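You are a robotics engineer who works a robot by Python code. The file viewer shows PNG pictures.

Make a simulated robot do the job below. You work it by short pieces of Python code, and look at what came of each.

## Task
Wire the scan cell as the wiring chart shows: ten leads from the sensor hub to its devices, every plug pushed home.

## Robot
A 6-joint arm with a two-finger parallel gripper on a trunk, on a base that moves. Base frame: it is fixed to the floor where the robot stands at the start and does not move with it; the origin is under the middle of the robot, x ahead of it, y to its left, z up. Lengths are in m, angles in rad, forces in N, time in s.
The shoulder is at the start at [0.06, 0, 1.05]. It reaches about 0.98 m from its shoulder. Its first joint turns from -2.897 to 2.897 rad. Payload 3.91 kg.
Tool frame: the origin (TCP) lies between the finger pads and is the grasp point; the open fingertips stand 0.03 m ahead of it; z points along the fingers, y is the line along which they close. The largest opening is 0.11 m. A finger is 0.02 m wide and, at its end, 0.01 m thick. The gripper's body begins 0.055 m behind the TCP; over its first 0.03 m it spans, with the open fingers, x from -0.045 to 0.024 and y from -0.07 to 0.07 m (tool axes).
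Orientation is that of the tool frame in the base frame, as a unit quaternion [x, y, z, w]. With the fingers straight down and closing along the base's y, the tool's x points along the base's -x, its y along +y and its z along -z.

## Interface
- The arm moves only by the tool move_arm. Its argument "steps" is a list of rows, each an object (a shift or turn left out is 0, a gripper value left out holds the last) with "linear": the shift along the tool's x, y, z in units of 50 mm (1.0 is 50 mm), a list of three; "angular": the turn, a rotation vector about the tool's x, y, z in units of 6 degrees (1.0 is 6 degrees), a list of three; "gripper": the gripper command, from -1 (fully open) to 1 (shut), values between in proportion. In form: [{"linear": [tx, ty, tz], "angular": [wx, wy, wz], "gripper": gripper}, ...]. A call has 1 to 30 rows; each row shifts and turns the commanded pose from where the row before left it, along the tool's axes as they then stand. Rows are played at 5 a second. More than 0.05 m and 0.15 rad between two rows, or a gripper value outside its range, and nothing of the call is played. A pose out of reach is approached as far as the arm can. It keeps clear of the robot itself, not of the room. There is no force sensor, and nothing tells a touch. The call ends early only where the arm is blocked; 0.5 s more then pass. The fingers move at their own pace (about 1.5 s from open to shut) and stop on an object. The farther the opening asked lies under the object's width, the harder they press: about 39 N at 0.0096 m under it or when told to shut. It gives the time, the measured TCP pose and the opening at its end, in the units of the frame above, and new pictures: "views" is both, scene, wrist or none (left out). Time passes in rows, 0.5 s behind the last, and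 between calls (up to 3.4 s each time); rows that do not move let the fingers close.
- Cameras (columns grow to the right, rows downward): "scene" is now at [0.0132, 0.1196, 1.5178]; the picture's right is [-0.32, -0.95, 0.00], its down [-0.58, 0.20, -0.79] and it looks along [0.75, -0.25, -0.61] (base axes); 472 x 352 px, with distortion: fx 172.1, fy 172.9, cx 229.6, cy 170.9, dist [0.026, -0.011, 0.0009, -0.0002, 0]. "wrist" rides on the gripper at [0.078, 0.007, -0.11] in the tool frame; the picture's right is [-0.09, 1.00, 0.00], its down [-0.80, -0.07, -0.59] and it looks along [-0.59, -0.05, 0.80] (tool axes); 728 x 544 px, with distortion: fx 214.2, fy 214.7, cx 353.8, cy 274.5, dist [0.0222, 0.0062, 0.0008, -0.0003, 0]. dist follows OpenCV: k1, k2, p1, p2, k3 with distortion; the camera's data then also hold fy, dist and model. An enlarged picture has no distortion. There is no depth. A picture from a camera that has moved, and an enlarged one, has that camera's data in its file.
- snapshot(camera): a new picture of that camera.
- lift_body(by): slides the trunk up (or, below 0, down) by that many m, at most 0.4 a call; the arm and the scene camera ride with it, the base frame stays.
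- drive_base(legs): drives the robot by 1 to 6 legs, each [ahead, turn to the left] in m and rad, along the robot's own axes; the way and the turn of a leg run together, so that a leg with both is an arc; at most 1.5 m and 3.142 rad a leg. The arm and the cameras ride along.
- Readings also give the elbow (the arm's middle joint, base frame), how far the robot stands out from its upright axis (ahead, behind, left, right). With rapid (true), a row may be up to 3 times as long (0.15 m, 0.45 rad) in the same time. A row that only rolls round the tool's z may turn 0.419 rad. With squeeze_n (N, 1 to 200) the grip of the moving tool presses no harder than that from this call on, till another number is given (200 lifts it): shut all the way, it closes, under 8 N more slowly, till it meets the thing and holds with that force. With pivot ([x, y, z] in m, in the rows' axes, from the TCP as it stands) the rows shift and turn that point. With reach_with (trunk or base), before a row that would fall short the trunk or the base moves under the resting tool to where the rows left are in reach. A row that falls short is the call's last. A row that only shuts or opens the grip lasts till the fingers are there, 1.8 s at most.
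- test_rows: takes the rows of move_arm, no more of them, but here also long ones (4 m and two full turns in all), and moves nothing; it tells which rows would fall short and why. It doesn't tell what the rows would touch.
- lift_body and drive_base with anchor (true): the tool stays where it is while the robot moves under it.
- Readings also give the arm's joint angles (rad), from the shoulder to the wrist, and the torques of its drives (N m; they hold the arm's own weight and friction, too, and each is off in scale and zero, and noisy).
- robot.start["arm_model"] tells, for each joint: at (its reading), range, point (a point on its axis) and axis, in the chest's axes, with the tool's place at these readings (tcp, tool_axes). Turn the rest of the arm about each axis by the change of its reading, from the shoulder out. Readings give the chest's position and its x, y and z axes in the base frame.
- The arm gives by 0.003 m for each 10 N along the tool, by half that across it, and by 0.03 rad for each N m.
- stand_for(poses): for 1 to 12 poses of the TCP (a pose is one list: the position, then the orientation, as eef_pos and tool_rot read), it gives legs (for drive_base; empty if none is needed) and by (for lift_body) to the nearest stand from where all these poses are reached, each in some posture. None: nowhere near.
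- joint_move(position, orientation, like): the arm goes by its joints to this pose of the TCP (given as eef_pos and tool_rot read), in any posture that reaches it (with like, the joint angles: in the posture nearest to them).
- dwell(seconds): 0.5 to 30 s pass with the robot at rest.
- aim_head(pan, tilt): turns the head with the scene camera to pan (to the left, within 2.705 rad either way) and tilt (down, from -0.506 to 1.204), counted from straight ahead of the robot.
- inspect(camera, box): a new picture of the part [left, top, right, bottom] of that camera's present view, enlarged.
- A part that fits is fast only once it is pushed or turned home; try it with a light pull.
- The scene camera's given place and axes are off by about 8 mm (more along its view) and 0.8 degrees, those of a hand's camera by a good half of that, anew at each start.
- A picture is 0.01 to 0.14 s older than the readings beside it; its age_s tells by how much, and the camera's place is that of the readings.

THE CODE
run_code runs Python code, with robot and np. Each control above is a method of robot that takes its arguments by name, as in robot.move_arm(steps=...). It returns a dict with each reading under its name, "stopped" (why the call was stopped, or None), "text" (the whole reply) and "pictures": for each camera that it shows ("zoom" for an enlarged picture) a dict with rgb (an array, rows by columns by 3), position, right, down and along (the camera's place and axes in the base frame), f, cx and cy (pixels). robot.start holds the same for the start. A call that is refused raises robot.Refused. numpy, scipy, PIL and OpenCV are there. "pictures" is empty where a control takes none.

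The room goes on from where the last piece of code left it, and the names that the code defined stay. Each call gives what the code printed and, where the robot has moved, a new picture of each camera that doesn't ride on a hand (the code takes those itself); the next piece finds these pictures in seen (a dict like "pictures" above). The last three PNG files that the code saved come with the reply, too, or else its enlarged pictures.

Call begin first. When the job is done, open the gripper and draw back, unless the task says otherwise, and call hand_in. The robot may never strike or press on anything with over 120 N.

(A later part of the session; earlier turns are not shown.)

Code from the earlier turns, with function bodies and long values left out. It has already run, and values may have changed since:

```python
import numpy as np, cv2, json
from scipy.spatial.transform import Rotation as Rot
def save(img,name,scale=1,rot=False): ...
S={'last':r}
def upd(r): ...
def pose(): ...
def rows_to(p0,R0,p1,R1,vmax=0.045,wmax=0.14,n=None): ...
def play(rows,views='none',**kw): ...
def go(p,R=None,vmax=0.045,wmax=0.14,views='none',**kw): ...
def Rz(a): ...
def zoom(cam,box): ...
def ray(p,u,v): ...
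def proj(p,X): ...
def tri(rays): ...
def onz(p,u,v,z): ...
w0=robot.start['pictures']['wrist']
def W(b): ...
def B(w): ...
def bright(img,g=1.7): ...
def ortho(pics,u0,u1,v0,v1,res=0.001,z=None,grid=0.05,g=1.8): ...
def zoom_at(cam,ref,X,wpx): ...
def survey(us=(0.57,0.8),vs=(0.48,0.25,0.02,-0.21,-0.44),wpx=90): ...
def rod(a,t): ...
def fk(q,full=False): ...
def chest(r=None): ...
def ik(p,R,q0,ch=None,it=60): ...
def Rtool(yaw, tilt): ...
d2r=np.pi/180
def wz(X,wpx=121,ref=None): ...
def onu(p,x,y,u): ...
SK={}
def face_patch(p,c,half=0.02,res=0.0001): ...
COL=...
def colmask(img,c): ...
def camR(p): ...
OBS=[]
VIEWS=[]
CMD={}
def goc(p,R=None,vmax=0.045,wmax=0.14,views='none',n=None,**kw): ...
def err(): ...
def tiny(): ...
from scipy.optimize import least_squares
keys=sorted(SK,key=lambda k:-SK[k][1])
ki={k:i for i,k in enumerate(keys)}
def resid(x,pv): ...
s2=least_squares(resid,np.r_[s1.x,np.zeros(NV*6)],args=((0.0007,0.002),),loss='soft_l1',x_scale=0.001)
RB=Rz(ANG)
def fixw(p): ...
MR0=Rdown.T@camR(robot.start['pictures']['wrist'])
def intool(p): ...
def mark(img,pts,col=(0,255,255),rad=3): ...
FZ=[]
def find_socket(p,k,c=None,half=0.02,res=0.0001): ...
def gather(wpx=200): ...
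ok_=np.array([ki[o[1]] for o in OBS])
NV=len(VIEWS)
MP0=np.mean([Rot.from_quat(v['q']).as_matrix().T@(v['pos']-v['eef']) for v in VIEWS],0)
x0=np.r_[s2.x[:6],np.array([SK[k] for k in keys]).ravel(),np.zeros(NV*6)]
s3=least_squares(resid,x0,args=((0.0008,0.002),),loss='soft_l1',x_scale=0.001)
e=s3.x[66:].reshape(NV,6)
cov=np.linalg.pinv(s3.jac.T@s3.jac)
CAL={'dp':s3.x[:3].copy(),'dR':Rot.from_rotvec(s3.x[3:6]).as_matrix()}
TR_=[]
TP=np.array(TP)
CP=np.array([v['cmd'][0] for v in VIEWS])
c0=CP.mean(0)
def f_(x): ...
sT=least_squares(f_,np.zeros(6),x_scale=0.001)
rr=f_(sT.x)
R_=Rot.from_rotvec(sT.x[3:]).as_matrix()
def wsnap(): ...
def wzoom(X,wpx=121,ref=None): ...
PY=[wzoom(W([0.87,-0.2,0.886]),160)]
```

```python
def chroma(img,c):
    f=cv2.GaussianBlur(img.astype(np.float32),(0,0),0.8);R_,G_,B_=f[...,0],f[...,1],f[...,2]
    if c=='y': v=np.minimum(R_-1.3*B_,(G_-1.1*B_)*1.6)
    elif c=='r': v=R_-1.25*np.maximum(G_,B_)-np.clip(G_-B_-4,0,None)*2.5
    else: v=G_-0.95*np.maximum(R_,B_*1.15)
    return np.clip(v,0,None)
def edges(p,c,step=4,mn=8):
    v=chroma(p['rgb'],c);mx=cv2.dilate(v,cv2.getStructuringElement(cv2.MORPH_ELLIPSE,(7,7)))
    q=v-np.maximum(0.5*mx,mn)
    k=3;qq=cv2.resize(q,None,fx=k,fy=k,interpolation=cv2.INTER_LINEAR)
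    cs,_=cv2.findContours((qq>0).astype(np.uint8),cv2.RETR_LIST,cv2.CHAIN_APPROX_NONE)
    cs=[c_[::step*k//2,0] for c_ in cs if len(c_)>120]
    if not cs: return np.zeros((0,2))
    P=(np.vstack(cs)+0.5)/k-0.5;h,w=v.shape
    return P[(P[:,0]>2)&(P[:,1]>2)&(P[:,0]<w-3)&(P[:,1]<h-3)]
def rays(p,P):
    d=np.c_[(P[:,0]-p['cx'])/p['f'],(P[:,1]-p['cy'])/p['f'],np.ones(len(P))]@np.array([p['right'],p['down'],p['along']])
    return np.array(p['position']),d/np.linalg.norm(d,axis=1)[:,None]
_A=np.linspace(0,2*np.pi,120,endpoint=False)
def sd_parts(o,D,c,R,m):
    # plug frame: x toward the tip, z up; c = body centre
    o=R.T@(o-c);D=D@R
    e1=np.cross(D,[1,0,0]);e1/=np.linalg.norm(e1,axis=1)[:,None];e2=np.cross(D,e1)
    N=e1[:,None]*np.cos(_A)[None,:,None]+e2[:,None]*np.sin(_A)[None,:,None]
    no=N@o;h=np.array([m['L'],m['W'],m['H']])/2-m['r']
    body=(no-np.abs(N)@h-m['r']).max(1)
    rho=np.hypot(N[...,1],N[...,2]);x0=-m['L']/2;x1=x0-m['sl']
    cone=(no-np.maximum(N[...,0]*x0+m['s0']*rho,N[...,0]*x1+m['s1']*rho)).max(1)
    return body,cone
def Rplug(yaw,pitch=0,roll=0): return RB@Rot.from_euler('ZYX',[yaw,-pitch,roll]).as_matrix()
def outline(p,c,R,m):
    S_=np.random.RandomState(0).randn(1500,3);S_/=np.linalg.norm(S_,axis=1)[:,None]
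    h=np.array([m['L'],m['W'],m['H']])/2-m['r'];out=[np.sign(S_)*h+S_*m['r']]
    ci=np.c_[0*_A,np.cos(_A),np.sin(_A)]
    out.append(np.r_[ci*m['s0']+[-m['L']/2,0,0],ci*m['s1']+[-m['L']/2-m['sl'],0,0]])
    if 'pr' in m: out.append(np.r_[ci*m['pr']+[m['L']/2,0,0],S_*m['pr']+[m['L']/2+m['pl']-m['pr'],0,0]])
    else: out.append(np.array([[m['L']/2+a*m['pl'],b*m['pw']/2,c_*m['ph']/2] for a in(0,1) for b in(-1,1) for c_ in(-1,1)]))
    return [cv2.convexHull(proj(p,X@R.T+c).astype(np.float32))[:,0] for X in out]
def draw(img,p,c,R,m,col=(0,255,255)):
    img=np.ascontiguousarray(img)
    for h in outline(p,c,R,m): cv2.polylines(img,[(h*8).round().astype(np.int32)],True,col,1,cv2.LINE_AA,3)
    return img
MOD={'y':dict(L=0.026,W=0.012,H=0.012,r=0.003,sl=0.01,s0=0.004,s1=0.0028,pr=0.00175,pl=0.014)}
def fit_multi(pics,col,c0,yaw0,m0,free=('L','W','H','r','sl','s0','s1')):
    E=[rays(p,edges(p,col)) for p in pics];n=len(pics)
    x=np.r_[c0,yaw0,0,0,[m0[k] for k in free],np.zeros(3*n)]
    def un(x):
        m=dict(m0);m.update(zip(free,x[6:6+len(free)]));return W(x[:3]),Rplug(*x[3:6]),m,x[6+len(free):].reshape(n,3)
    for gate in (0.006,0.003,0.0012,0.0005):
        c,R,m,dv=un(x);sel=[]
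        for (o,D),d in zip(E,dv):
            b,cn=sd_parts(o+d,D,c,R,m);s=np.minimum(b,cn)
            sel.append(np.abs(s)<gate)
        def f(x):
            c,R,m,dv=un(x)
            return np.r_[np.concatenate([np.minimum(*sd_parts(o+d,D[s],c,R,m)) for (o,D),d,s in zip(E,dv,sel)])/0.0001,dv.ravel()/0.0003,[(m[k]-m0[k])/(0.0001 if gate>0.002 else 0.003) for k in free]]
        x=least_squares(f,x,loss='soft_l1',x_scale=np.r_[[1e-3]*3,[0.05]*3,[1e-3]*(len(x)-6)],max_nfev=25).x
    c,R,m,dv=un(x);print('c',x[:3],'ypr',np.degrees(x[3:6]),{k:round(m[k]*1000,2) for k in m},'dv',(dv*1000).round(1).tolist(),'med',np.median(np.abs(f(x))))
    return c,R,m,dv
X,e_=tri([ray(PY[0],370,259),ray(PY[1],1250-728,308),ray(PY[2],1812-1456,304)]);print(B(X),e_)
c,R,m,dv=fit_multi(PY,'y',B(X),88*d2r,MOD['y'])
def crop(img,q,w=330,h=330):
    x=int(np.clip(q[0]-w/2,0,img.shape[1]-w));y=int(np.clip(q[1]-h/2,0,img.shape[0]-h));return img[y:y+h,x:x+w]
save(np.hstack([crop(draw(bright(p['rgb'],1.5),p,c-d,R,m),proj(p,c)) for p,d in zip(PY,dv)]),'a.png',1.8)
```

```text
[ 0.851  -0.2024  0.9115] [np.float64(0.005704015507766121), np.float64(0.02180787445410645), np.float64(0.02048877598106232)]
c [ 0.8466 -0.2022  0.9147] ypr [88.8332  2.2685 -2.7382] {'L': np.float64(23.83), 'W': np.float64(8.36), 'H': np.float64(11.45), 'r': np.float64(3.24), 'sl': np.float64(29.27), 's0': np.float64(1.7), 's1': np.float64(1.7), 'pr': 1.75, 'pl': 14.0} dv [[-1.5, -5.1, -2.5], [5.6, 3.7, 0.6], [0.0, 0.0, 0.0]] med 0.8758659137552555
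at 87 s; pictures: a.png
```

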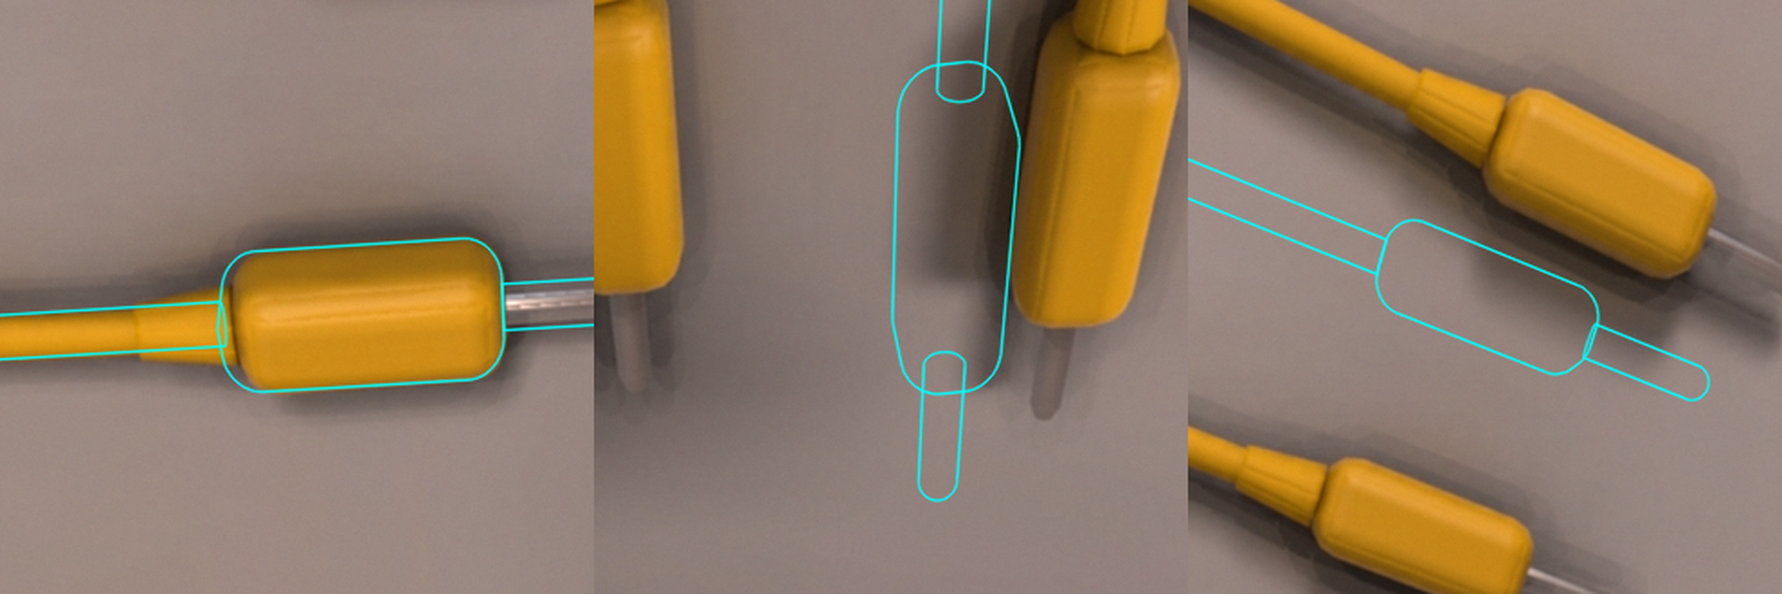

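```python
X,e_=tri([ray(PY[0],370,259),ray(PY[1],977-728,285),ray(PY[2],1812-1456,304)]);print(B(X),e_)
c,R,m,dv=fit_multi(PY,'y',B(X),88*d2r,MOD['y'])
save(np.hstack([crop(draw(bright(p['rgb'],1.5),p,c-d,R,m),proj(p,c)) for p,d in zip(PY,dv)]),'a.png',1.8)
```

```text
[ 0.8712 -0.1987  0.8837] [np.float64(0.00013568060484705154), np.float64(0.0006636799159816101), np.float64(0.0007108903709760831)]
c [ 0.8693 -0.2     0.8886] ypr [87.9956  0.1305 -1.0558] {'L': np.float64(27.28), 'W': np.float64(11.68), 'H': np.float64(11.6), 'r': np.float64(3.95), 'sl': np.float64(28.22), 's0': np.float64(3.64), 's1': np.float64(0.71), 'pr': 1.75, 'pl': 14.0} dv [[1.2, -2.1, 0.0], [0.0, 1.9, -0.4], [-2.7, -0.0, 0.2]] med 0.3983121382838354
at 87 s; pictures: a.png
```

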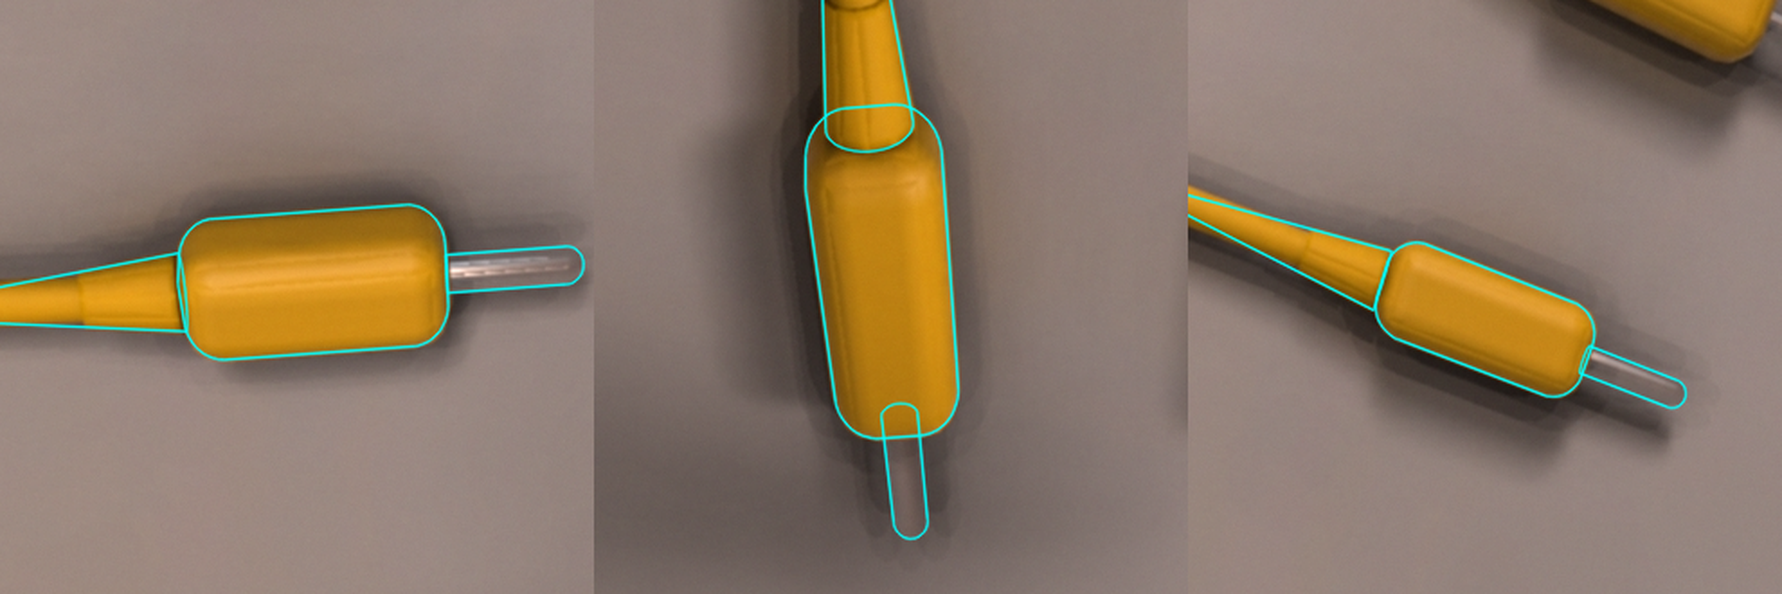

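```python
def rob(r): return r/np.sqrt(np.sqrt(1+r*r))
def fit_multi(pics,col,c0,yaw0,m0,free=('L','W','H','r','s0','s1')):
    E=[rays(p,edges(p,col)) for p in pics];n=len(pics)
    x=np.r_[c0,yaw0,0,0,[m0[k] for k in free],np.zeros(3*n)]
    def un(x):
        m=dict(m0);m.update(zip(free,x[6:6+len(free)]));return W(x[:3]),Rplug(*x[3:6]),m,x[6+len(free):].reshape(n,3)
    for gate in (0.004,0.002,0.001,0.0005):
        c,R,m,dv=un(x);sel=[]
        for (o,D),d in zip(E,dv):
            b,cn=sd_parts(o+d,D,c,R,m);s=np.minimum(b,cn)
            far=sd_parts(o+d,D,c,R,dict(m,sl=m['sl']-0.004))[1]
            sel.append((np.abs(s)<gate)&((b<cn)|(far<cn+0.0007)))
        def f(x):
            c,R,m,dv=un(x)
            return np.r_[0.3*rob(np.concatenate([np.minimum(*sd_parts(o+d,D[s],c,R,m)) for (o,D),d,s in zip(E,dv,sel)])/0.0001),dv.ravel()/0.0005,[(m[k]-m0[k])/(0.0002 if gate>0.003 else 0.003) for k in free]]
        x=least_squares(f,x,x_scale=np.r_[[1e-3]*3,[0.05]*3,[1e-3]*(len(x)-6)],max_nfev=25).x
    c,R,m,dv=un(x);print('c',x[:3],'ypr',np.degrees(x[3:6]),{k:float(round(m[k]*1000,2)) for k in m},'dv',(dv*1000).round(1).tolist(),'med',np.median(np.abs(f(x)))/3)
    return c,R,m,dv
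def look_pose(Xb,yaw,tilt,dist=0.19,xoff=0.045):
    # tool pose that puts Xb at tool (xoff,0,dist-0.11)
    R=Rtool(yaw*d2r,tilt*d2r);return W(Xb)-R@np.array([xoff,0,dist-0.11]),R
def multi(Xb,angs):
    out=[]
    for yaw,tilt in angs:
        p,R=look_pose(Xb,yaw,tilt,0.22,0.02);r=goc(p,R)
        out.append(wzoom(W(Xb),121))
    return out
r=goc(W([0.84,-0.19,1.02]),Rtool(0,0))
PY2=multi([0.871,-0.199,0.884],[(0,25),(-80,25),(60,25),(120,10)])
c,R,m,dv=fit_multi(PY+PY2,'y',[0.871,-0.199,0.884],88*d2r,dict(MOD['y'],L=0.028,r=0.004))
save(np.hstack([crop(draw(bright(p['rgb'],1.5),p,c-d,R,m),proj(p,c),400,400) for p,d in list(zip(PY+PY2,dv))[3:]]),'a.png',1.2)
PR=multi([0.857,0.15,0.884],[(0,25),(-80,25),(60,25),(120,10),(-30,0)])
save(np.hstack([crop(bright(p['rgb'],1.5),proj(p,W([0.857,0.15,0.884])),390,500) for p in PR]),'b.png')
PG=multi([0.607,-0.085,0.883],[(0,10),(-80,20),(60,20),(120,20),(-120,20)])
save(np.hstack([crop(bright(p['rgb'],1.5),proj(p,W([0.607,-0.085,0.883])),390,500) for p in PG]),'c.png')
```

```text
c [ 0.8701 -0.1995  0.886 ] ypr [87.9854  0.1698 -0.0698] {'L': 27.85, 'W': 11.87, 'H': 11.86, 'r': 4.03, 'sl': 10.0, 's0': 3.84, 's1': 2.63, 'pr': 1.75, 'pl': 14.0} dv [[-0.0, -1.1, 0.4], [0.2, 0.3, 0.2], [-1.9, 0.2, 0.2], [0.2, -0.6, 0.2], [0.9, 0.9, -0.5], [-0.4, 0.4, -0.3], [1.0, -0.2, -0.3]] med 0.0356507359795258
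at 125 s; pictures: scene, a.png, b.png, c.png
```

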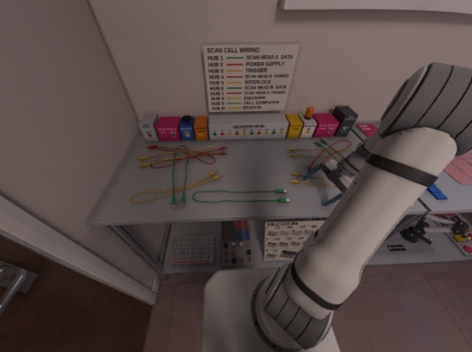

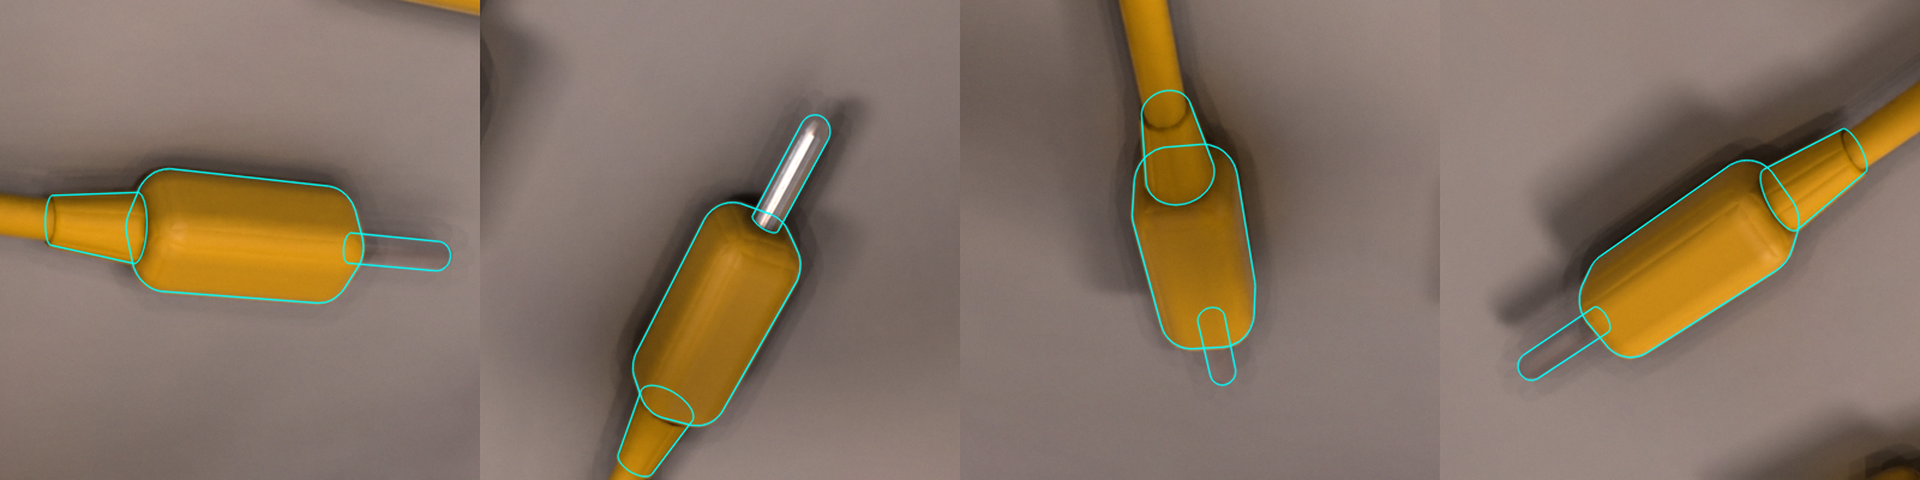

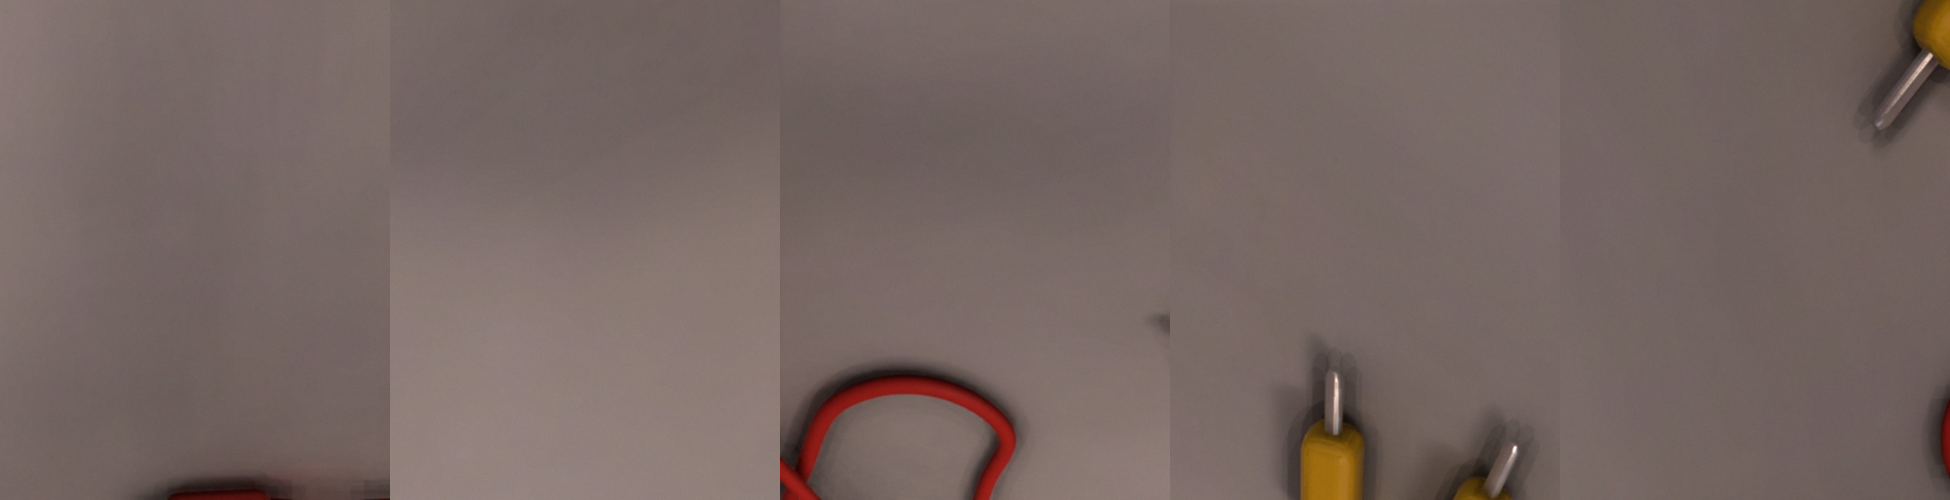

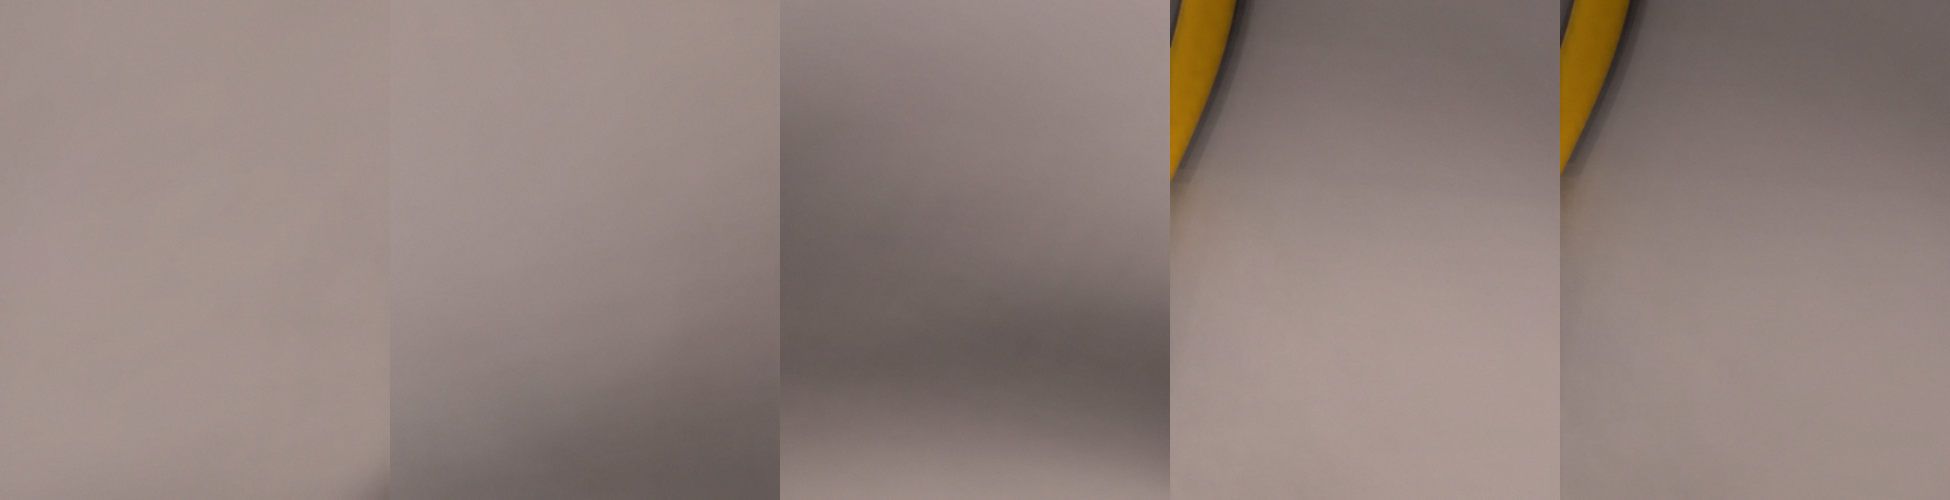

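```python
print(S['last']['text']);print(S['last'].keys());print(err(),B(CMD['p']),B(pose()[0]))
for p in PY2+PR+PG:
    Rt=p['R0']@MR0.T;pt=p['pos0']-Rt@MP0;Rb=RB.T@Rt
    print(B(pt),Rb[:,2],Rb[:,1])
for Xb,angs in [([0.871,-0.199,0.884],[(0,25),(-80,25),(60,25),(120,10)]),([0.857,0.15,0.884],[(0,25),(-80,25)])]:
    for a in angs: print(B(look_pose(Xb,*a,0.22,0.02)[0]))
tiny()
```

```text
time: 125.2
eef_pos: [0.5308, -0.3348, 0.9249]
tool_rot: [0.768, -0.586, -0.12, -0.228]
finger_gap: 0.1101
joint angles: [0.745, 0.412, 0.0, 1.96, 0.391, 1.183, -3.011]
joint torques: [0.35, -16.04, -0.23, -7.79, 0.47, 0.52, 0.04]
elbow: [0.3479, -0.2011, 1.342]
out of reach, approached as far as the arm can: row 1 (row 1: joint 6 at its end (1 is at the shoulder); short by 0.001 m and 0.122 rad)
joints allow a turn about the tool's z of: [5.934, 0.0]
trunk travel left (down, up): [-0.415, 0.195]
robot x, y, heading: [0.1776, -0.0345, -0.207]
stands out: [0.477, 0.26, 0.263, 0.391]
chest position: [0.1746, -0.0344, 0.9905]
chest axes: [[0.9798, -0.2, 0.0001], [0.2, 0.9798, -0.0001], [-0.0001, 0.0001, 1.0]]
head pan, tilt: [-0.051, 0.801]
dict_keys(['stopped', 'text', 'time', 'eef_pos', 'tool_rot', 'finger_gap', 'joint angles', 'joint torques', 'elbow', 'out of reach, approached as far as the arm can', "joints allow a turn about the tool's z of", 'trunk travel left (down, up)', 'robot x, y, heading', 'stands out', 'chest position', 'chest axes', 'head pan, tilt', 'pictures'])
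(array([ -27.353 , -147.7467,  -68.3066]), array([  266.4657,   147.6003, -2164.8359])) [ 0.6164 -0.0687  0.9932] [ 0.5891 -0.2164  0.9249]
[ 0.8395 -0.2203  0.9604] [ 0.5155  0.3478 -0.7831] [-0.3981  0.9065  0.1406]
[ 0.8487 -0.187   0.9697] [ 0.3649 -0.1655 -0.9162] [0.8239 0.5158 0.235 ]
[ 0.8636 -0.238   0.9592] [ 0.1732  0.6024 -0.7791] [-0.9841  0.1383 -0.1119]
[ 0.8654 -0.2096  0.9697] [ 0.0043  0.3183 -0.948 ] [-0.5888 -0.7655 -0.2597]
[0.6858 0.0892 1.0073] [ 0.5174  0.3428 -0.784 ] [-0.3922  0.9094  0.1388]
[0.6981 0.1265 1.0159] [ 0.3614 -0.1567 -0.9192] [0.8256 0.512  0.2373]
[0.711  0.0731 1.0066] [ 0.1755  0.6004 -0.7802] [-0.9838  0.1366 -0.1162]
[0.7142 0.1011 1.0175] [ 0.0031  0.3143 -0.9493] [-0.5889 -0.7667 -0.2558]
[0.7339 0.0982 1.0163] [ 0.1427  0.2117 -0.9669] [0.1136 0.9669 0.2285]
[ 0.5797 -0.2015  0.9261] [ 0.3008  0.2766 -0.9127] [-0.3948  0.9073  0.1449]
[ 0.57   -0.1872  0.929 ] [ 0.327  -0.0808 -0.9416] [0.825  0.5104 0.2427]
[ 0.5791 -0.2198  0.9216] [ 0.1745  0.5297 -0.8301] [-0.9831  0.1406 -0.1169]
[ 0.5893 -0.2172  0.9256] [-0.0113  0.5041 -0.8636] [-0.8948 -0.3906 -0.2163]
[ 0.5895 -0.2165  0.9261] [-0.0222  0.4968 -0.8676] [-0.8907 -0.4039 -0.2085]
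[ 0.8426 -0.199   0.9921]
[ 0.8661 -0.1711  0.9921]
[ 0.8568 -0.2236  0.9921]
[ 0.8707 -0.1985  0.9958]
[0.8286 0.15   0.9921]
[0.8521 0.1779 0.9921]
at 125 s; pictures: t.png
```

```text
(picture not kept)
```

```python
class Short(Exception): pass
def resync(): CMD['p'],CMD['R']=pose()
def goc(p,R=None,vmax=0.045,wmax=0.14,views='none',n=None,gain=0.35,tol=0.008,**kw):
    p=np.array(p,float);R=CMD['R'] if R is None else R
    rows=rows_to(CMD['p'],CMD['R'],p,R,vmax,wmax,n)
    return runrows(rows,p,R,views,gain,tol,**kw)
def runrows(rows,p,R,views='none',gain=0.35,tol=0.008,**kw):
    for i in range(0,len(rows),30):
        r=upd(robot.move_arm(steps=rows[i:i+30],views=views if i+30>=len(rows) else 'none',**kw))
        bad=r['stopped'] or [(k,r[k]) for k in r if 'out of reach' in k]
        if bad:
            resync();raise Short(str(bad))
    CMD['p'],CMD['R']=p,R
    pm,Rm=pose();rv=Rot.from_matrix(Rm@R.T).as_rotvec()
    if np.linalg.norm(pm-p)>tol or np.linalg.norm(rv)>max(0.04,tol*6): raise Short('tracking error %s'%(err(),))
    if gain: CMD['p']=p+gain*(pm-p);CMD['R']=Rot.from_rotvec(gain*rv).as_matrix()@R
    return r
resync()
r=goc(CMD['p']+[0,0,0.13]);print(err())
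r=goc(W([0.7,-0.3,1.15]),Rtool(60*d2r,10*d2r));print(err())
r=goc(W([0.42,-0.5,1.2]),Rtool(-30*d2r,0));print(err(),r['joint angles'])
PARK=(W([0.42,-0.5,1.2]),Rtool(-30*d2r,0))
# calibrate the scene camera on sockets and the known plug
ref=robot.snapshot(camera='scene')['pictures']['scene']
so=[]
for vv in (0.48,0.3,0.1,-0.1,-0.28,-0.45):
    z=zoom_at('scene',ref,W([0.93,vv,0.92]),79)
    for k in keys:
        if abs(SK[k][1]-vv)<0.11:
            so.append((k,z))
ims=[face_patch(z,SK[k],0.035,0.0004) for k,z in so[::2]]
save(bright(np.hstack(ims),1.8),'b.png')
pics=survey(us=(0.6,0.83),vs=(0.49,0.25,0.02,-0.22,-0.46),wpx=95)
save(ortho(pics,0.46,1.02,-0.62,0.66,0.0007),'a.png')
```

```text
(array([0.1771, 0.1043, 2.86  ]), array([ 1.1156,  2.7439, -1.1678]))
(array([ 0.0735,  1.1486, -0.845 ]), array([ 4.505 , -0.5423,  0.7216]))
(array([-1.5764, -0.7009, -0.845 ]), array([ 1.2848, -0.2027, -3.1784])) [1.239, 0.333, 0.0, 1.215, 0.0, 1.595, -0.702]
at 131 s; pictures: scene, a.png
```

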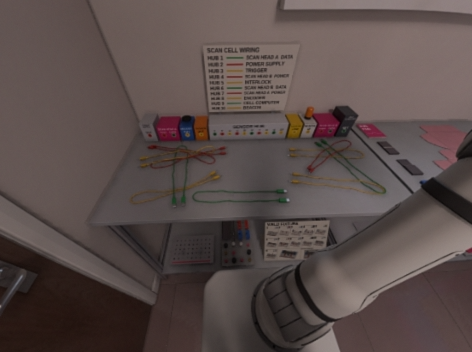

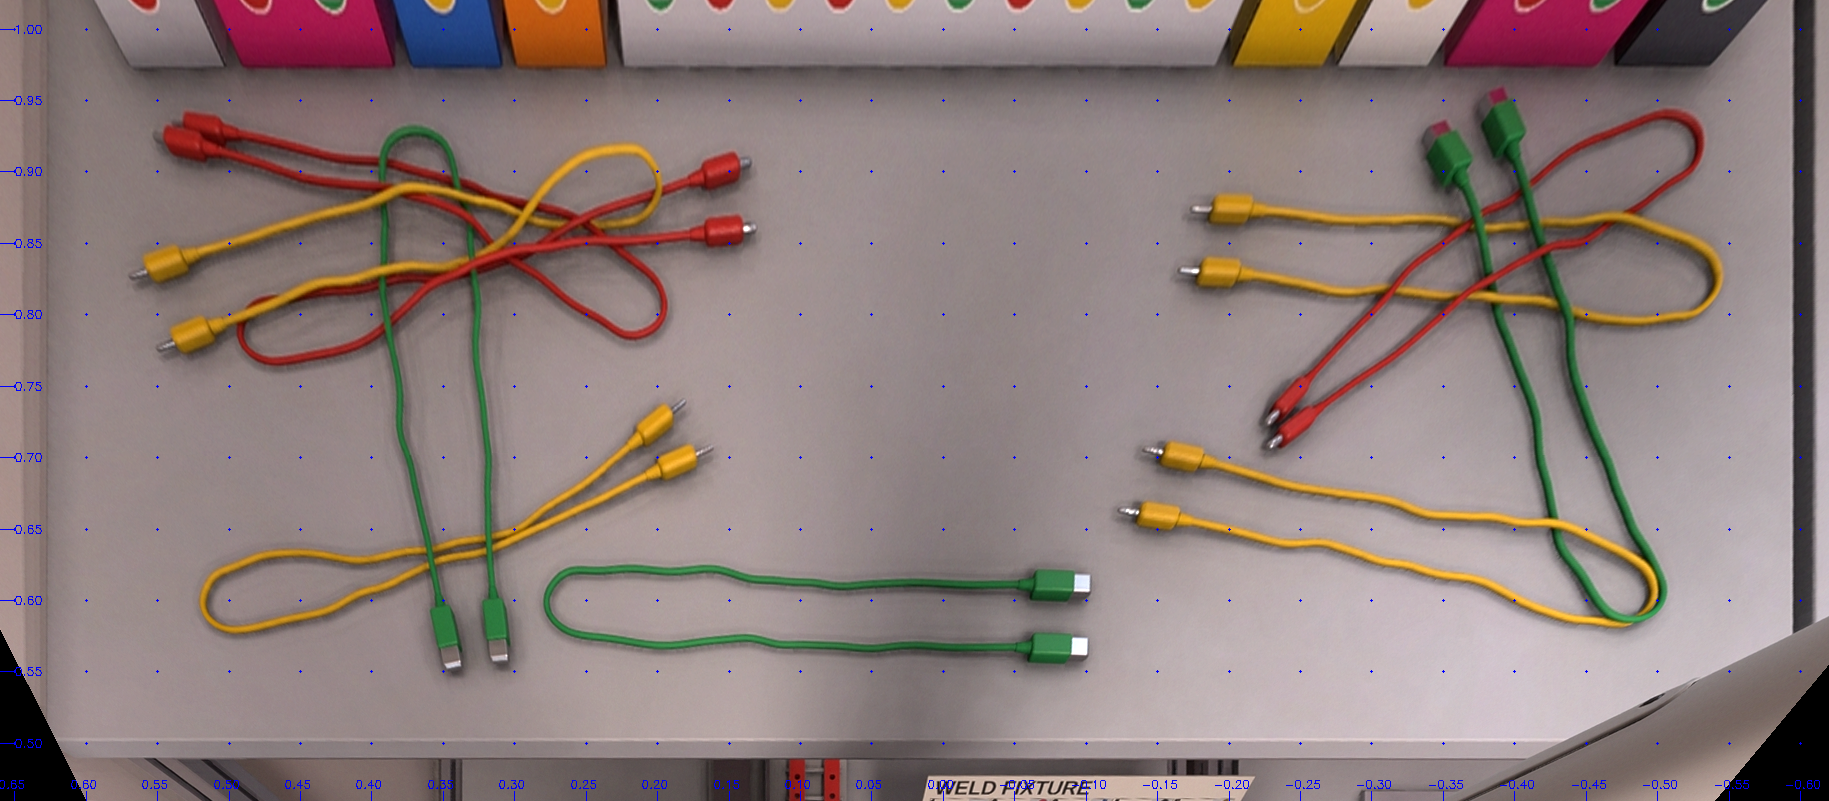

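```python
ZT=0.880
r=goc(W([0.62,-0.07,1.08]),Rtool(0,10*d2r))
gc=[0.609,-0.075,0.885]
PG=multi(gc,[(0,10),(-80,20),(-120,20),(60,20),(120,20)])
MOD['g']=dict(L=0.03,W=0.016,H=0.01,r=0.002,sl=0.01,s0=0.0038,s1=0.0028,pw=0.012,ph=0.007,pl=0.012)
c,R,m,dv=fit_multi(PG,'g',gc,-90*d2r,MOD['g']);FG=(c,R,m,dv)
save(np.hstack([crop(draw(bright(p['rgb'],1.5),p,c-d,R,m),proj(p,c),390,400) for p,d in zip(PG,dv)]),'b.png')
r=goc(W([0.82,0.15,1.05]),Rtool(0,10*d2r))
rc=[0.855,0.153,0.886]
PR=multi(rc,[(0,25),(-80,25),(-20,0),(60,25),(120,10)])
MOD['r']=dict(L=0.028,W=0.013,H=0.013,r=0.004,sl=0.01,s0=0.0038,s1=0.0028,pr=0.00275,pl=0.01)
c,R,m,dv=fit_multi(PR,'r',rc,-87*d2r,MOD['r']);FR=(c,R,m,dv)
save(np.hstack([crop(draw(bright(p['rgb'],1.7),p,c-d,R,m),proj(p,c),390,400) for p,d in zip(PR,dv)]),'c.png')
```

```text
Traceback (most recent call last):
  File "code25", line 5, in <module>
    PG=multi(gc,[(0,10),(-80,20),(-120,20),(60,20),(120,20)])
  File "code22", line 26, in multi
    p,R=look_pose(Xb,yaw,tilt,0.22,0.02);r=goc(p,R)
                                           ~~~^^^^^
  File "code24", line 7, in goc
    return runrows(rows,p,R,views,gain,tol,**kw)
  File "code24", line 13, in runrows
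    resync();raise Short(str(bad))
             ^^^^^^^^^^^^^^^^^^^^^
Short: [('out of reach, approached as far as the arm can', 'row 9 (row 9: joint 6 at its end (1 is at the shoulder); short by 0.0 m and 0.122 rad)')]
at 141 s; pictures: scene, 276_zoom.png, 278_zoom.png, 280_zoom.png
```

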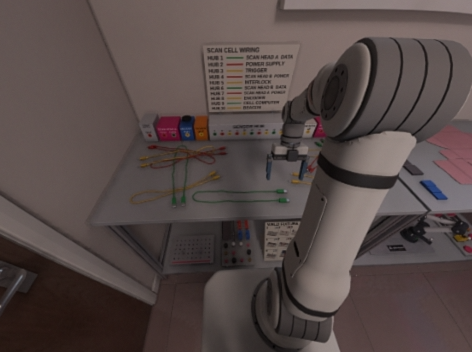

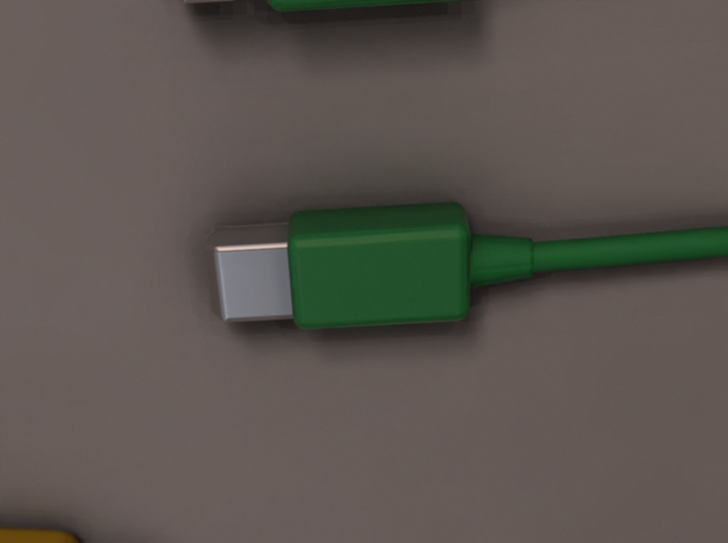

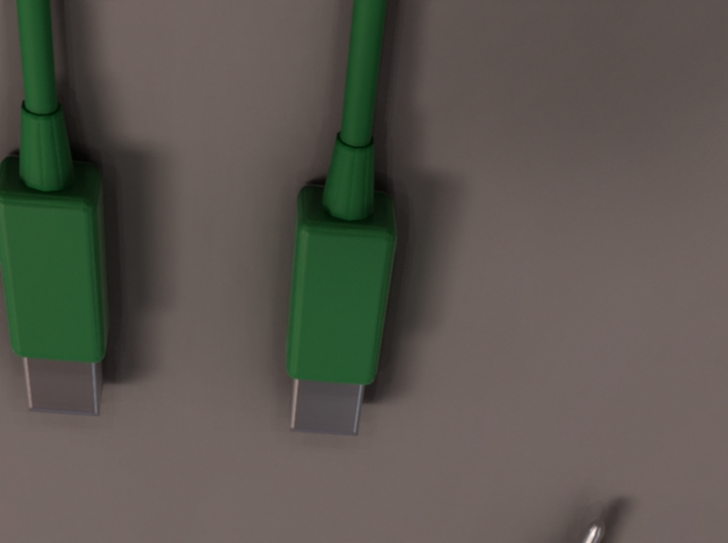

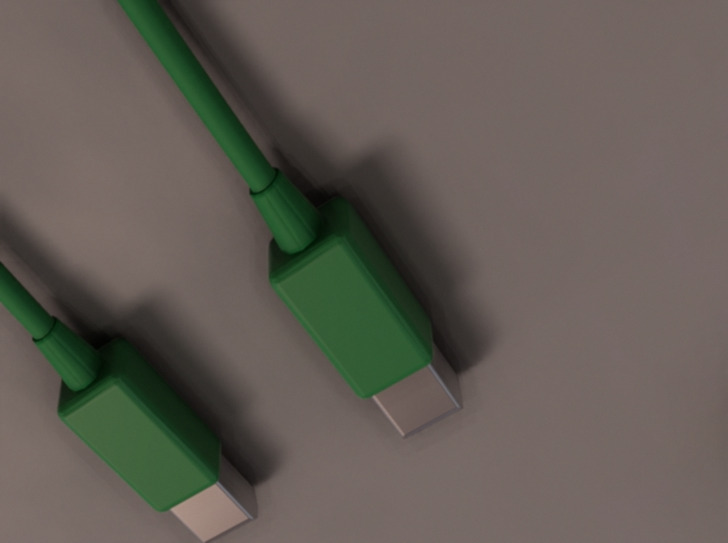

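```python
def cur_yaw():
    Rb=RB.T@CMD['R'];y=np.arctan2(-Rb[0,1],Rb[1,1]);q=S['last']['joint angles'];g=-(q[0]+q[6])
    return y+2*np.pi*np.round((g-y)/(2*np.pi))
def path_rows(way,vmax=0.045,wmax=0.14):
    # way: list of (pos_world, R, yaw_unwrapped)
    rows=[];p0,R0,y0=CMD['p'],CMD['R'],cur_yaw();poses=[]
    for p1,R1,y1 in way:
        A0=Rz(-y0)@R0;A1=Rz(-y1)@R1;rv=Rot.from_matrix(A0.T@A1).as_rotvec()
        n=max(1,int(np.ceil(max(np.linalg.norm(p1-p0)/vmax,np.hypot(np.linalg.norm(rv),abs(y1-y0))/(wmax*0.92)))))
        pa,Ra=p0,R0
        for i in range(1,n+1):
            t=i/n;pb=p0+(p1-p0)*t;Rb_=Rz(y0+(y1-y0)*t)@A0@Rot.from_rotvec(rv*t).as_matrix()
            rows+=rows_to(pa,Ra,pb,Rb_,0.049,0.149);pa,Ra=pb,Rb_;poses.append((pb,Rb_))
        p0,R0,y0=p1,R1,y1
    return rows,poses
def checkpath(poses):
    q=np.array(S['last']['joint angles'])
    for i,(p,R) in enumerate(poses):
        q2,ok=ik(p,R,q)
        if not ok: return 'pose %d of %d out of reach %s q=%s'%(i,len(poses),B(p),q2.round(2))
        q=q2
    S['qend']=q
    return None
def gob(b,yaw,tilt,vmax=0.045,wmax=0.14,views='none',gain=0.35,R=None,**kw):
    R=Rtool(yaw*d2r,tilt*d2r) if R is None else R
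    rows,poses=path_rows([(W(b),R,yaw*d2r)],vmax,wmax)
    bad=checkpath(poses)
    if bad: raise Short('precheck: '+bad)
    return runrows(rows,W(b),R,views,gain,**kw)
def multi(Xb,angs):
    out=[]
    for yaw,tilt in angs:
        p,R=look_pose(Xb,yaw,tilt,0.22,0.02);gob(B(p),yaw,tilt)
        out.append(wzoom(W(Xb),121))
    return out
print(cur_yaw()/d2r)
PG=multi(gc,[(-120,20),(-80,20),(0,10),(60,20),(120,20)])
MOD['g']=dict(L=0.03,W=0.016,H=0.012,r=0.002,sl=0.01,s0=0.0038,s1=0.0028,pw=0.012,ph=0.008,pl=0.012)
c,R,m,dv=fit_multi(PG,'g',gc,-90*d2r,MOD['g']);FG=(c,R,m,dv)
save(np.hstack([crop(draw(bright(p['rgb'],1.5),p,c-d,R,m),proj(p,c),390,400) for p,d in zip(PG,dv)]),'b.png')
r=gob([0.82,0.15,1.05],0,10)
rc=[0.855,0.153,0.886]
PR=multi(rc,[(-80,25),(0,25),(-20,0),(60,25),(120,10)])
MOD['r']=dict(L=0.028,W=0.013,H=0.013,r=0.004,sl=0.01,s0=0.0038,s1=0.0028,pr=0.00275,pl=0.01)
c,R,m,dv=fit_multi(PR,'r',rc,-87*d2r,MOD['r']);FR=(c,R,m,dv)
save(np.hstack([crop(draw(bright(p['rgb'],1.7),p,c-d,R,m),proj(p,c),390,400) for p,d in zip(PR,dv)]),'c.png')
```

```text
-182.1577461503671
c [ 0.606  -0.0748  0.8873] ypr [-92.1692   0.0256   0.263 ] {'L': 27.32, 'W': 14.68, 'H': 11.64, 'r': 1.73, 'sl': 10.0, 's0': 3.88, 's1': 2.65, 'pw': 12.0, 'ph': 8.0, 'pl': 12.0} dv [[-0.2, -0.7, 0.8], [-0.7, 0.7, -0.1], [0.3, 0.7, -0.2], [0.6, -1.0, -0.4], [0.0, 0.3, -0.1]] med 0.02893258117311631
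c [0.8543 0.1554 0.8872] ypr [-82.1314  -1.4648   0.7672] {'L': 27.65, 'W': 11.9, 'H': 11.64, 'r': 3.99, 'sl': 10.0, 's0': 3.84, 's1': 2.66, 'pr': 2.75, 'pl': 10.0} dv [[-0.5, 0.3, -0.0], [0.3, -0.3, 0.7], [0.2, 0.4, -0.1], [0.1, -0.2, -0.2], [-0.1, -0.2, -0.3]] med 0.03655826031455945
at 170 s; pictures: scene, b.png, c.png
```

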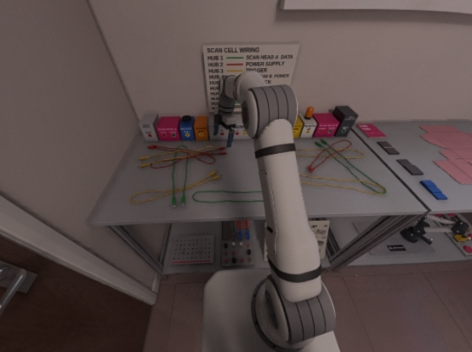

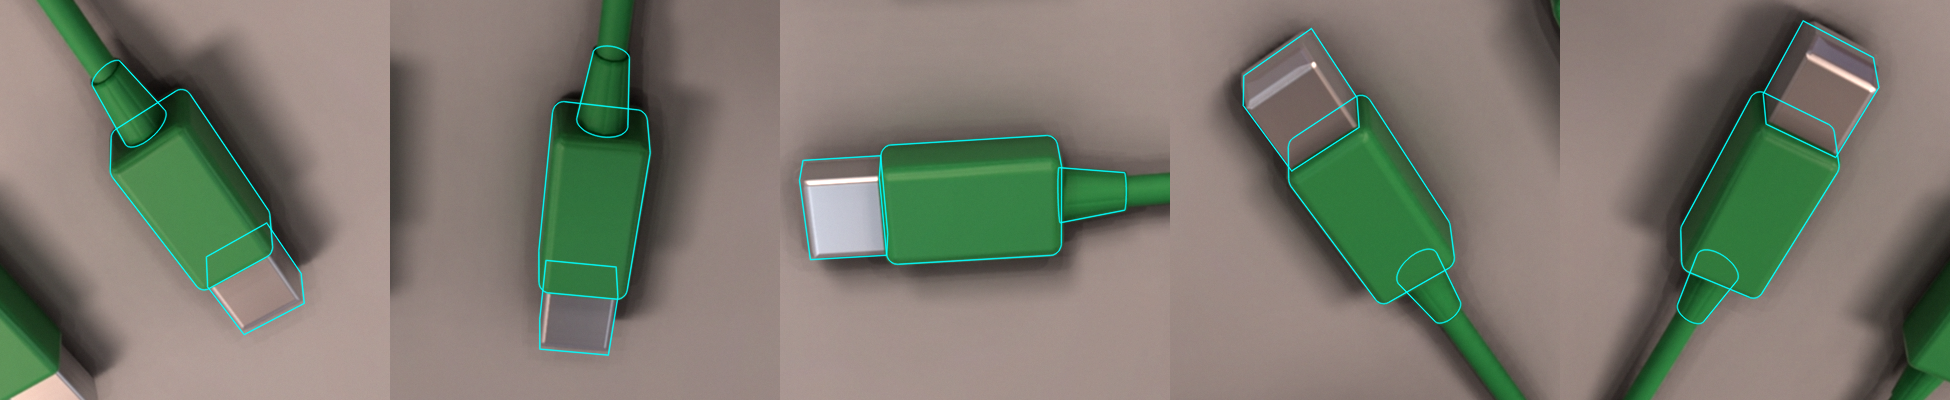

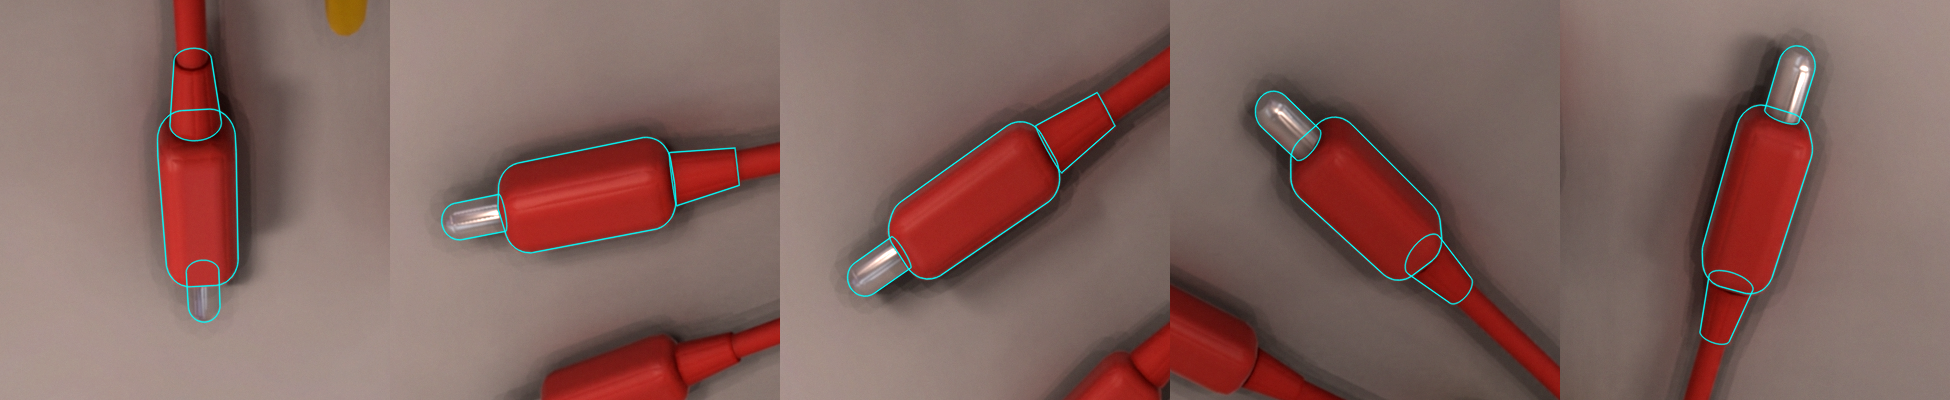

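```python
MOD['y'].update(L=0.02785,W=0.01187,H=0.01186,r=0.004,s0=0.00385,s1=0.00265)
MOD['r'].update(L=0.02785,W=0.01190,H=0.01186,r=0.004,s0=0.00385,s1=0.00265)
MOD['g'].update(L=0.02778,W=0.01488,H=0.01182,r=0.00175,s0=0.0039,s1=0.00268)
ZP=0.8862;TILT=22.5
def grip(gap=None,cmd=None,**kw):
    g=cmd if cmd is not None else 1-2*gap/0.11
    return upd(robot.move_arm(steps=[{'gripper':float(g)}],views='none',**kw))
from scipy.ndimage import map_coordinates
def ring_fit(p,k,c0=None,dbg=False,rad=0.0097):
    c=np.array(SK[k] if c0 is None else c0,float);res=0.0001;half=0.018;n=180
    im=face_patch(p,c,half,res);g=cv2.GaussianBlur(im.astype(np.float32),(0,0),1.2)
    w=g.min(2);sat=(g.max(2)-w)/(g.max(2)+5)
    cm=colmask(g,COL[k]) if k not in('AP','BP') else (g[...,0]>1.8*g[...,1])&(g[...,0]>1.8*g[...,2])
    gy,gx=np.gradient(w);a=np.linspace(0,2*np.pi,120,endpoint=False);ca,sa=np.cos(a),np.sin(a)
    # hough-like vote for the centre
    gm=np.hypot(gx,gy);ys,xs=np.nonzero(gm>max(1.5,0.25*np.percentile(gm,99)));ux,uy=gx[ys,xs]/gm[ys,xs],gy[ys,xs]/gm[ys,xs]
    ins=cm[np.clip((ys-uy*7).astype(int),0,2*n),np.clip((xs-ux*7).astype(int),0,2*n)]
    xs,ys,ux,uy=xs[ins],ys[ins],ux[ins],uy[ins]
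    acc=np.zeros((2*n+1,2*n+1),np.float32);cx=(xs-ux*rad/res).round().astype(int);cy=(ys-uy*rad/res).round().astype(int);ok=(abs(cx-n)<85)&(abs(cy-n)<85)
    np.add.at(acc,(cy[ok],cx[ok]),1);acc=cv2.GaussianBlur(acc,(0,0),4);y0,x0=np.unravel_index(acc.argmax(),acc.shape);r0=rad/res
    for span in (9,5):
        rs=r0+np.arange(-span,span+0.1,0.25)
        Xs=x0+np.outer(ca,rs);Ys=y0+np.outer(sa,rs)
        G=map_coordinates(gx,[Ys,Xs],order=1)*ca[:,None]+map_coordinates(gy,[Ys,Xs],order=1)*sa[:,None]
        j=G.argmax(1);gmax=G.max(1);re=rs[j]
        ins=map_coordinates(cm.astype(float),[y0+sa*(re-7),x0+ca*(re-7)],order=0)>0
        good=(gmax>0.5*np.percentile(gmax,80))&(j>0)&(j<len(rs)-1)&ins
        if good.sum()<20: return None
        px,py=x0+ca[good]*re[good],y0+sa[good]*re[good]
        s=least_squares(lambda x:np.hypot(px-x[0],py-x[1])-x[2],[x0,y0,r0],loss='cauchy',f_scale=0.5)
        x0,y0,r0=s.x
    nin=int((np.abs(s.fun)<1.0).sum())
    X=np.array([c[0],c[1]-(x0-n)*res,c[2]-(y0-n)*res])
    out=dict(X=X,rad=r0*res,n=nin)
    if dbg:
        d=bright(im,1.5).copy();mark(d,np.c_[px,py],rad=1);out['im']=d
    return out
r=grip(gap=0.024);print(r['finger_gap'])
gob([0.88,0.0,0.99],0,TILT);gob([0.90,0.0,0.93],0,TILT)
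for z in (0.92,0.915,0.913,0.912,0.911,0.910,0.909,0.908,0.907,0.906):
    r=gob([0.90,0.0,z],0,TILT,gain=0)
    p=wzoom(W(SK['H6']),170)
    fs=[ring_fit(p,k) for k in('H5','H7')]
    # where the camera really is, from the two sockets
    o=B(p['position']);sc_=0.08/(fs[0]['X'][1]-fs[1]['X'][1]);mid=(fs[0]['X']+fs[1]['X'])/2
    cam=(SK['H5']+SK['H7'])/2-(mid-o)*sc_
    print(z,B(r['eef_pos']),cam-B(CMD['R']@(MP0+MR0@CAL['dp'])),[round(f['rad']*sc_*1000,3) for f in fs],[f['n'] for f in fs],np.array(r['joint torques'])[[1,3,5]])
r=gob([0.90,0.0,0.95],0,TILT)
save(bright(p['rgb'],1.6),'a.png',rot=True)
```

```text
0.0239
Traceback (most recent call last):
  File "code27", line 44, in <module>
    fs=[ring_fit(p,k) for k in('H5','H7')]
        ~~~~~~~~^^^^^
  File "code27", line 18, in ring_fit
    ins=cm[np.clip((ys-uy*7).astype(int),0,2*n),np.clip((xs-ux*7).astype(int),0,2*n)]
        ~~^^^^^^^^^^^^^^^^^^^^^^^^^^^^^^^^^^^^^^^^^^^^^^^^^^^^^^^^^^^^^^^^^^^^^^^^^^^
IndexError: index 359 is out of bounds for axis 0 with size 359
at 177 s; pictures: scene, 309_zoom.png
```

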